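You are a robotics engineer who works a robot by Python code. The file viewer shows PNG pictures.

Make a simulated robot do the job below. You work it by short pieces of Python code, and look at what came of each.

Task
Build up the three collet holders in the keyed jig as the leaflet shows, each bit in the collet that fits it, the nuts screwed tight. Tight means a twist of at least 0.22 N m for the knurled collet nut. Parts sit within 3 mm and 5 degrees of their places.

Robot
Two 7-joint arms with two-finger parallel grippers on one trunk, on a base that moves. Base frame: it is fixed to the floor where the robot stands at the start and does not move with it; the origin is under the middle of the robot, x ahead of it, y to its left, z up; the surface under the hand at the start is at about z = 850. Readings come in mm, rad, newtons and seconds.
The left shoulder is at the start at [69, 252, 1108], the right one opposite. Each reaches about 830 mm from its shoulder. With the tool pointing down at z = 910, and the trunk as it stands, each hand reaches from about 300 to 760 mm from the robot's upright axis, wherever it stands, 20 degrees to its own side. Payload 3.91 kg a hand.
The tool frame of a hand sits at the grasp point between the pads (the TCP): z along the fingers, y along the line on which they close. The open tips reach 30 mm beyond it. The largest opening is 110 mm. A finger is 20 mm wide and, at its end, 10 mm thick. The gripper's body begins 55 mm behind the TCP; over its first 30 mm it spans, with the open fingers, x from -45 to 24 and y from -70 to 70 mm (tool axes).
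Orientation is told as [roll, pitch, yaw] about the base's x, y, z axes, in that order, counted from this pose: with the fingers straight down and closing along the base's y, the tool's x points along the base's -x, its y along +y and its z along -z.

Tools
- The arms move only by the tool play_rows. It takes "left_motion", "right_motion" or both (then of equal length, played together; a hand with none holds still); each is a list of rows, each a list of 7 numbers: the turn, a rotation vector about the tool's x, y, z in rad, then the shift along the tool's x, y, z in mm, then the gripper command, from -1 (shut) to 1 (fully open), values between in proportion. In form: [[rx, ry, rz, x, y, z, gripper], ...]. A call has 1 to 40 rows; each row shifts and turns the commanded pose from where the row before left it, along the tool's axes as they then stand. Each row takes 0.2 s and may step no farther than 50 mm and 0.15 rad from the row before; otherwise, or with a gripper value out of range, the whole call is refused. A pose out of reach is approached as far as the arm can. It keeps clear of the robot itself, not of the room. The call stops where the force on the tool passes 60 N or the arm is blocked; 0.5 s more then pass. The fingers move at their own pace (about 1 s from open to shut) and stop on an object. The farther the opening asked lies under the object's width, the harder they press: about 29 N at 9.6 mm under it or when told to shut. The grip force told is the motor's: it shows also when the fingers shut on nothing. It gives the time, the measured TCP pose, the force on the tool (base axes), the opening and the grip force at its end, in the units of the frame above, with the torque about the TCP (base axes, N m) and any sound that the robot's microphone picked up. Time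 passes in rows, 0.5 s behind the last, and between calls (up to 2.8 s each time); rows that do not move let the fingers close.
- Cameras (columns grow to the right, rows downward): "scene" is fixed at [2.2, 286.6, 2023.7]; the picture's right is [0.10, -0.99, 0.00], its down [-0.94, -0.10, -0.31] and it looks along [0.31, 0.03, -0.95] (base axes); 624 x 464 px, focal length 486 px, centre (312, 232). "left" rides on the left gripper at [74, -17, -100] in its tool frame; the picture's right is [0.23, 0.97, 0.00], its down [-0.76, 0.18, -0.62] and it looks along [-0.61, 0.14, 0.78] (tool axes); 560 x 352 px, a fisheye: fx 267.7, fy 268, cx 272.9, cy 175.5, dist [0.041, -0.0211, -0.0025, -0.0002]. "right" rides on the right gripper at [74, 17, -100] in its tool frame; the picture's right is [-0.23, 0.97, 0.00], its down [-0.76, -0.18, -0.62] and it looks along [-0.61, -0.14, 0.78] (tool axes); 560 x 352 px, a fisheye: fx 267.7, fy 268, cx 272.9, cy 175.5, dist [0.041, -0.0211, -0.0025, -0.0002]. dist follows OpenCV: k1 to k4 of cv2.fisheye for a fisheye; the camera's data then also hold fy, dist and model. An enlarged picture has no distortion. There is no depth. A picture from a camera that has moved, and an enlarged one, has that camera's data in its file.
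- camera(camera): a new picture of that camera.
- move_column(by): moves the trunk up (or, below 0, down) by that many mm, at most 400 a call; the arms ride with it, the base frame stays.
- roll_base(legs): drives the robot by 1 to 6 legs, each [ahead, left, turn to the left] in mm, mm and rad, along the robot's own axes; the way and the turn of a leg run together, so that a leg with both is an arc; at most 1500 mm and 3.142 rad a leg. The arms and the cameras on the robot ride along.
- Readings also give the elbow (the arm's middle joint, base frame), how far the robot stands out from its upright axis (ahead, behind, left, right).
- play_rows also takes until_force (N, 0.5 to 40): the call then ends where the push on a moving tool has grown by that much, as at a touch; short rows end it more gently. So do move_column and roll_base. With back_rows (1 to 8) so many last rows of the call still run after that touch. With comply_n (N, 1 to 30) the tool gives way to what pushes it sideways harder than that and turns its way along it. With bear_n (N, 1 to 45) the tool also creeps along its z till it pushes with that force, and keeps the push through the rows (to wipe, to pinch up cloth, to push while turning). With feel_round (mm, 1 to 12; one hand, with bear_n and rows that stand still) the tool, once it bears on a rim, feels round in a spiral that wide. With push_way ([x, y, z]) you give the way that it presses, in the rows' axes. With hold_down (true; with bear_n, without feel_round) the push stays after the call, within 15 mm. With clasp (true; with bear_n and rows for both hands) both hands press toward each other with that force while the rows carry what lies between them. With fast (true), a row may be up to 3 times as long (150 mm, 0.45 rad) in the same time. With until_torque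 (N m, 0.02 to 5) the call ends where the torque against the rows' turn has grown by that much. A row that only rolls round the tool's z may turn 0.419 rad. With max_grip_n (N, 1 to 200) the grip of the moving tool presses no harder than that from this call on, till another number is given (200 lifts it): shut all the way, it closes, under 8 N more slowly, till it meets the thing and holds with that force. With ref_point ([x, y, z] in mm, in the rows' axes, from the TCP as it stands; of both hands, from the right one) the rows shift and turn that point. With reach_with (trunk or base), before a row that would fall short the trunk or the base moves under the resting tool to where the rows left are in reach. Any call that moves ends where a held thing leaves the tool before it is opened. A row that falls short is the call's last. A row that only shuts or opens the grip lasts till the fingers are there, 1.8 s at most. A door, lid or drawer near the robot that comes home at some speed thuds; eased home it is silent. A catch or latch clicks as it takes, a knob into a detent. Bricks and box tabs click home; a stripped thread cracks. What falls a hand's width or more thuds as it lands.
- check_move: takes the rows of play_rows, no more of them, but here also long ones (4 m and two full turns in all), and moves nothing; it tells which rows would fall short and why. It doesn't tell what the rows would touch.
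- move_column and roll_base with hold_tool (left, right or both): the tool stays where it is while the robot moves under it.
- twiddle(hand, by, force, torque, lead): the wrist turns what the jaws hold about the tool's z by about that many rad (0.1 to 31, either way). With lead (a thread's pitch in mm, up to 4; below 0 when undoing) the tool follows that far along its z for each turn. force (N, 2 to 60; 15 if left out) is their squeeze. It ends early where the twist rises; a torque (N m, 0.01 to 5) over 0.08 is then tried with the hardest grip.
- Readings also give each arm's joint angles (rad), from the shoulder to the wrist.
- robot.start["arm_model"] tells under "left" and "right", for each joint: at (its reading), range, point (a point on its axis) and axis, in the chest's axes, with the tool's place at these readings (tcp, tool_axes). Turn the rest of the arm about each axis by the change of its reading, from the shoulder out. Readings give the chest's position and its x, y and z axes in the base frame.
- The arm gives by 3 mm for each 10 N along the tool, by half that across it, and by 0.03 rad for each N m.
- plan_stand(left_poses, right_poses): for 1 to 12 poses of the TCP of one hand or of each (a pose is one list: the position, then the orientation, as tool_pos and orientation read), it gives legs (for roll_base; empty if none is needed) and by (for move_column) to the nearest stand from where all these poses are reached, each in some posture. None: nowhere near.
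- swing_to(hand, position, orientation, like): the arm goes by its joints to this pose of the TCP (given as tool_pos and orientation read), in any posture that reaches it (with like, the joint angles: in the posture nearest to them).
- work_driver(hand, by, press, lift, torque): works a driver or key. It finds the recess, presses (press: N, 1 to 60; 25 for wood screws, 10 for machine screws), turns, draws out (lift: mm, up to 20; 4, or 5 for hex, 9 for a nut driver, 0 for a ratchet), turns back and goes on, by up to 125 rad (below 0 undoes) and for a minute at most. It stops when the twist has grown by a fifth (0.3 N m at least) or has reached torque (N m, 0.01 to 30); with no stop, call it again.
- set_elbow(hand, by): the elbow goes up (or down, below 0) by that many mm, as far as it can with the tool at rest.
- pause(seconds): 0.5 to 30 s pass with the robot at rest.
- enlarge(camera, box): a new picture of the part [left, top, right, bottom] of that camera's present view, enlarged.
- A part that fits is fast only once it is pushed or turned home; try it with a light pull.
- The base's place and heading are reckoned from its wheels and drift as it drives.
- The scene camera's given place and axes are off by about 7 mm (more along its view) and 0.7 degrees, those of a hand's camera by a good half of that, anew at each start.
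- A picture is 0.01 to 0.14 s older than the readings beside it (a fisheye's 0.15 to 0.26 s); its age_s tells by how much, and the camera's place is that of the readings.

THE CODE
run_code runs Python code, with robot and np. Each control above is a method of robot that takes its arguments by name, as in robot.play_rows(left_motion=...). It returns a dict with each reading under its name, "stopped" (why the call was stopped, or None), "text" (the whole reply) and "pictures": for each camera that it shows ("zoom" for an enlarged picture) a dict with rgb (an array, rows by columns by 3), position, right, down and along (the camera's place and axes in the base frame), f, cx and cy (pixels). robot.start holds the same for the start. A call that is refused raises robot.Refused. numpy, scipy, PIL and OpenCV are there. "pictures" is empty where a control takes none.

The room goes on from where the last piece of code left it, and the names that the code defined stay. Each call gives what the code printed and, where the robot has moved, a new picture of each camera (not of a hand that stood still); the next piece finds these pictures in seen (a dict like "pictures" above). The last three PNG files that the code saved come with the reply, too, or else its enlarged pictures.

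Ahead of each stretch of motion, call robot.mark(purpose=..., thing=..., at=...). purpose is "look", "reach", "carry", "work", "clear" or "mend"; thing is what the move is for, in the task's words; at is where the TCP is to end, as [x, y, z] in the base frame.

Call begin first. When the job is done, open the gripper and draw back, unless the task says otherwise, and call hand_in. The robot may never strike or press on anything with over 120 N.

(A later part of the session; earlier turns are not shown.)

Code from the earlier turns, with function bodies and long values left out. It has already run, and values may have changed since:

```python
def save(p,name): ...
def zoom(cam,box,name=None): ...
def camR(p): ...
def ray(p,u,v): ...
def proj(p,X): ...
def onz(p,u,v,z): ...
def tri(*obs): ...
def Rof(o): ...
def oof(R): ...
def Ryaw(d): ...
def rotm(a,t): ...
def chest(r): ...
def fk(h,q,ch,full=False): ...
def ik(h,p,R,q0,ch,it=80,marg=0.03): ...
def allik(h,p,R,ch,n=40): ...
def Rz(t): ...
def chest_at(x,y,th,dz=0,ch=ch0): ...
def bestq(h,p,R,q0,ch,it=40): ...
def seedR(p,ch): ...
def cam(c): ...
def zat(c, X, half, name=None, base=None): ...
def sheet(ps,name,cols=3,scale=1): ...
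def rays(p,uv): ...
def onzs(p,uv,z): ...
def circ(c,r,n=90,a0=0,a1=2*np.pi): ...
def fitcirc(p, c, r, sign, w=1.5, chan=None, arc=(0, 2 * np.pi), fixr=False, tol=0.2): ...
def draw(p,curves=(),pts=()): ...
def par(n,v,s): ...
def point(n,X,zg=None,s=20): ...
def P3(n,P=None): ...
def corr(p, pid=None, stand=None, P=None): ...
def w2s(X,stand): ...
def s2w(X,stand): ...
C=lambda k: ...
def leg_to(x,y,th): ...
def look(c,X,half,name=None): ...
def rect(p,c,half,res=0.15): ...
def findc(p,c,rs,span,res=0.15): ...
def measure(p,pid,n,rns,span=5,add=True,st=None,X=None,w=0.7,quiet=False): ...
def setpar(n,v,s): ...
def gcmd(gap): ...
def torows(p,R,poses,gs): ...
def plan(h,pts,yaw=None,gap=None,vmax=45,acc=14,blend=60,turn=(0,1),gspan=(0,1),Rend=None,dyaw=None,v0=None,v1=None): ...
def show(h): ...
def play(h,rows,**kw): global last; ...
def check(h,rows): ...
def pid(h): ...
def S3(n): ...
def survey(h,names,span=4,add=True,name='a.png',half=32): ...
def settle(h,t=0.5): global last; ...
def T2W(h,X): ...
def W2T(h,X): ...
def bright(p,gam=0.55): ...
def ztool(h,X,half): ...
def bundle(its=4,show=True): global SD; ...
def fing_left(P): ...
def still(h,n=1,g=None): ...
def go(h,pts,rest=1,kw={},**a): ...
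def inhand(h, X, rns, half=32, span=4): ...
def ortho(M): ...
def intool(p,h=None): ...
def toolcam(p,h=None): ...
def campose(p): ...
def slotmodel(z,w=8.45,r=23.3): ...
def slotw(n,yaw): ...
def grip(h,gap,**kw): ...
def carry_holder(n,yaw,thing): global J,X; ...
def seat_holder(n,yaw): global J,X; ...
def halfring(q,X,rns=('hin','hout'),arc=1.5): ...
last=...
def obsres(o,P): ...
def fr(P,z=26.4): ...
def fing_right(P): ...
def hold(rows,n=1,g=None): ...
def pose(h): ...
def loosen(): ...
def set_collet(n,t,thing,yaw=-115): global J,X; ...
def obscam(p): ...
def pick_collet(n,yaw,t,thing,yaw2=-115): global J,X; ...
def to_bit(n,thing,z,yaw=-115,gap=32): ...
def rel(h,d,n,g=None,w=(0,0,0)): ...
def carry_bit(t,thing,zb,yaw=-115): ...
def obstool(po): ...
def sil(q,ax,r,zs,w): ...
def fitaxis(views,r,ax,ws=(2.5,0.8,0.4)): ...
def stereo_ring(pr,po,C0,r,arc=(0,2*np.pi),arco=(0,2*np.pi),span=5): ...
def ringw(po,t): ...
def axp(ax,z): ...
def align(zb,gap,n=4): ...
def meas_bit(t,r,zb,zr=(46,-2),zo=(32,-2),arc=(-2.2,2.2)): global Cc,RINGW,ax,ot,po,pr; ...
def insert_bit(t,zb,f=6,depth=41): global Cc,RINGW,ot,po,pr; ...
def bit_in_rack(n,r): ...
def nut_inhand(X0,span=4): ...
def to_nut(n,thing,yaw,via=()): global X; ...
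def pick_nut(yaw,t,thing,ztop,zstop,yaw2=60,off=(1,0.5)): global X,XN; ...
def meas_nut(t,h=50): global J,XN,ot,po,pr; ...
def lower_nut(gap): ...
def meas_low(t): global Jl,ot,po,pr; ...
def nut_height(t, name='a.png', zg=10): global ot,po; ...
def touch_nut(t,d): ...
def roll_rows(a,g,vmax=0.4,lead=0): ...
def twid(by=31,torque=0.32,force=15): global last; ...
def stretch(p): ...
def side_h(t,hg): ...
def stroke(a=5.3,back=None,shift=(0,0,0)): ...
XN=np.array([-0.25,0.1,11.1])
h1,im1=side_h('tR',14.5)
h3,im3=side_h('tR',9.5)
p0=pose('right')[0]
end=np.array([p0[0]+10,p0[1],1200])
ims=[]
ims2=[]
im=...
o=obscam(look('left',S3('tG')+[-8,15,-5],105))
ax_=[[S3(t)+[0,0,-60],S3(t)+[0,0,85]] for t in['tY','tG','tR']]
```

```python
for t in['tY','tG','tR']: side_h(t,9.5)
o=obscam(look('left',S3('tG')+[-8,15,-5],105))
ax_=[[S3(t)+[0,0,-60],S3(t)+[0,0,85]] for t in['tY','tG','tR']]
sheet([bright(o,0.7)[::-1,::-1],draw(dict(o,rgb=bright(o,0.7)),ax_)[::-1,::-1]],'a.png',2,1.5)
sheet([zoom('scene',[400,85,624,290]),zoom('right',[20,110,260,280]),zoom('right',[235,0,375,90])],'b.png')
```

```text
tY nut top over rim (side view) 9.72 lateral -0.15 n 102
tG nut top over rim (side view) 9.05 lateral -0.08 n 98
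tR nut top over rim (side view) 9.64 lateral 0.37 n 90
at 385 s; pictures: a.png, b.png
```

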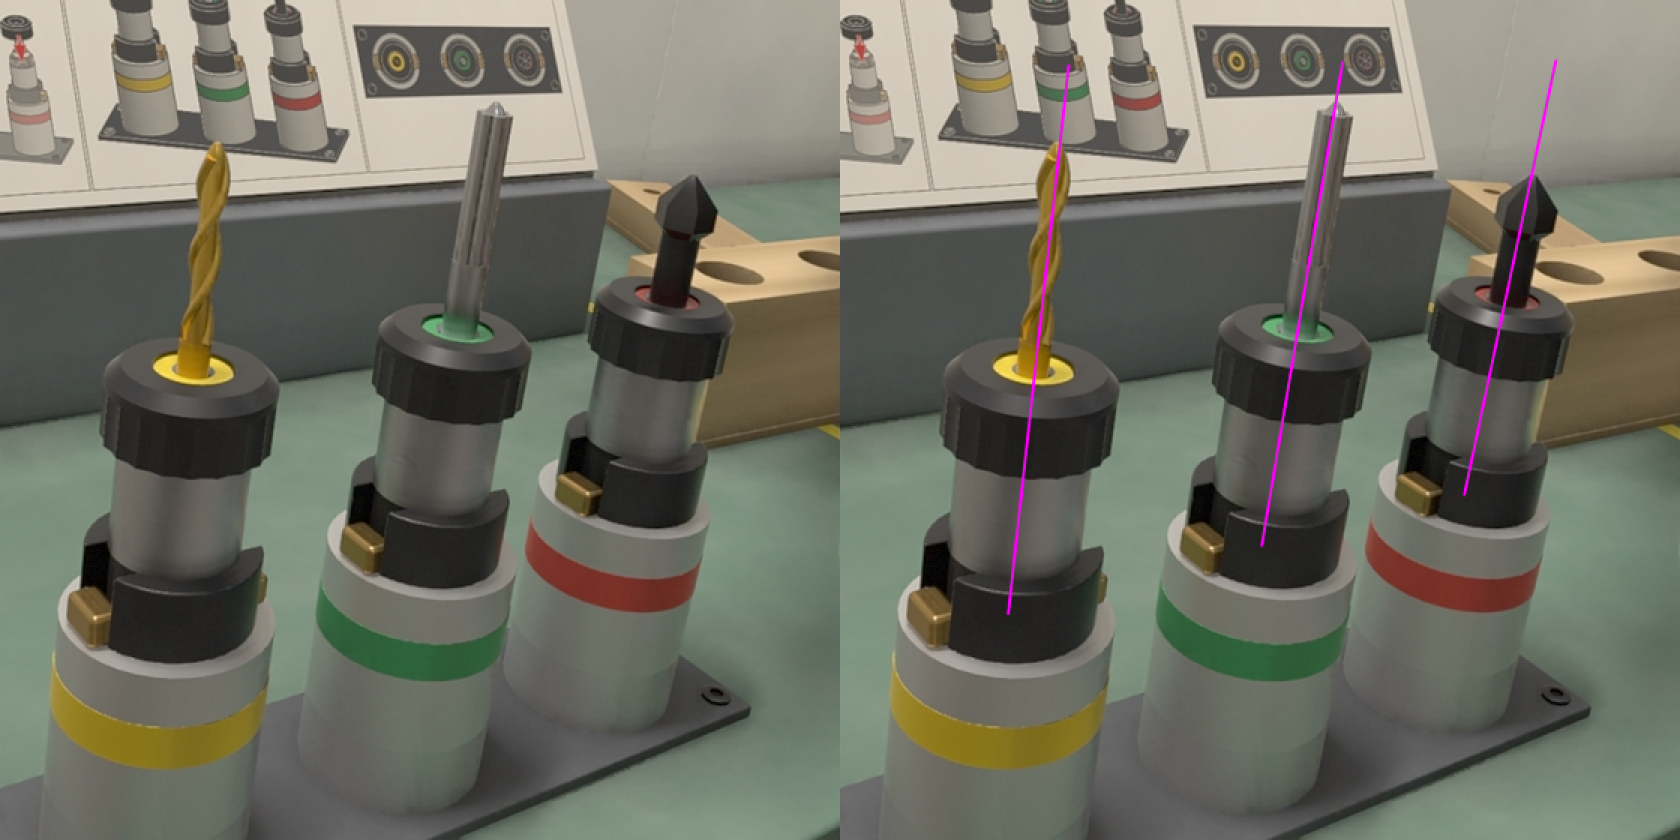

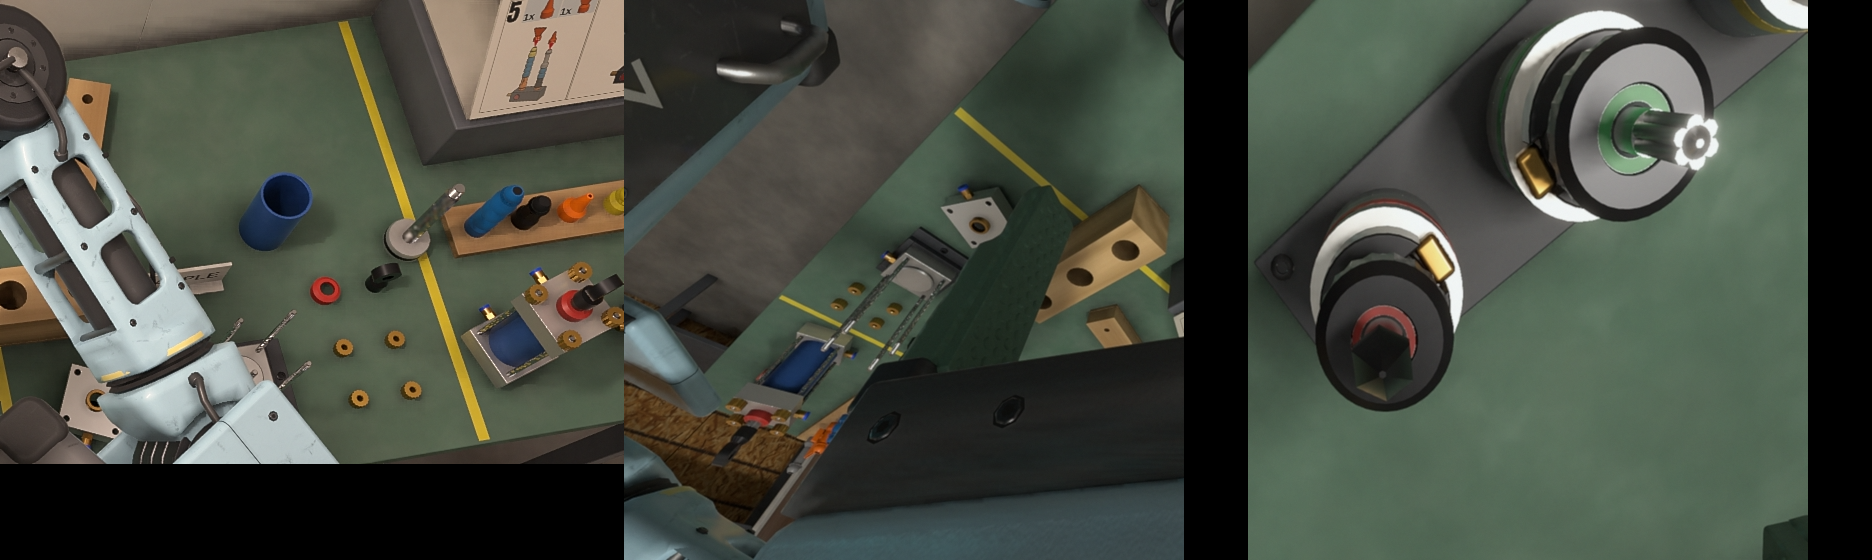

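Request:
hand_in()

```text
Handed in.
```

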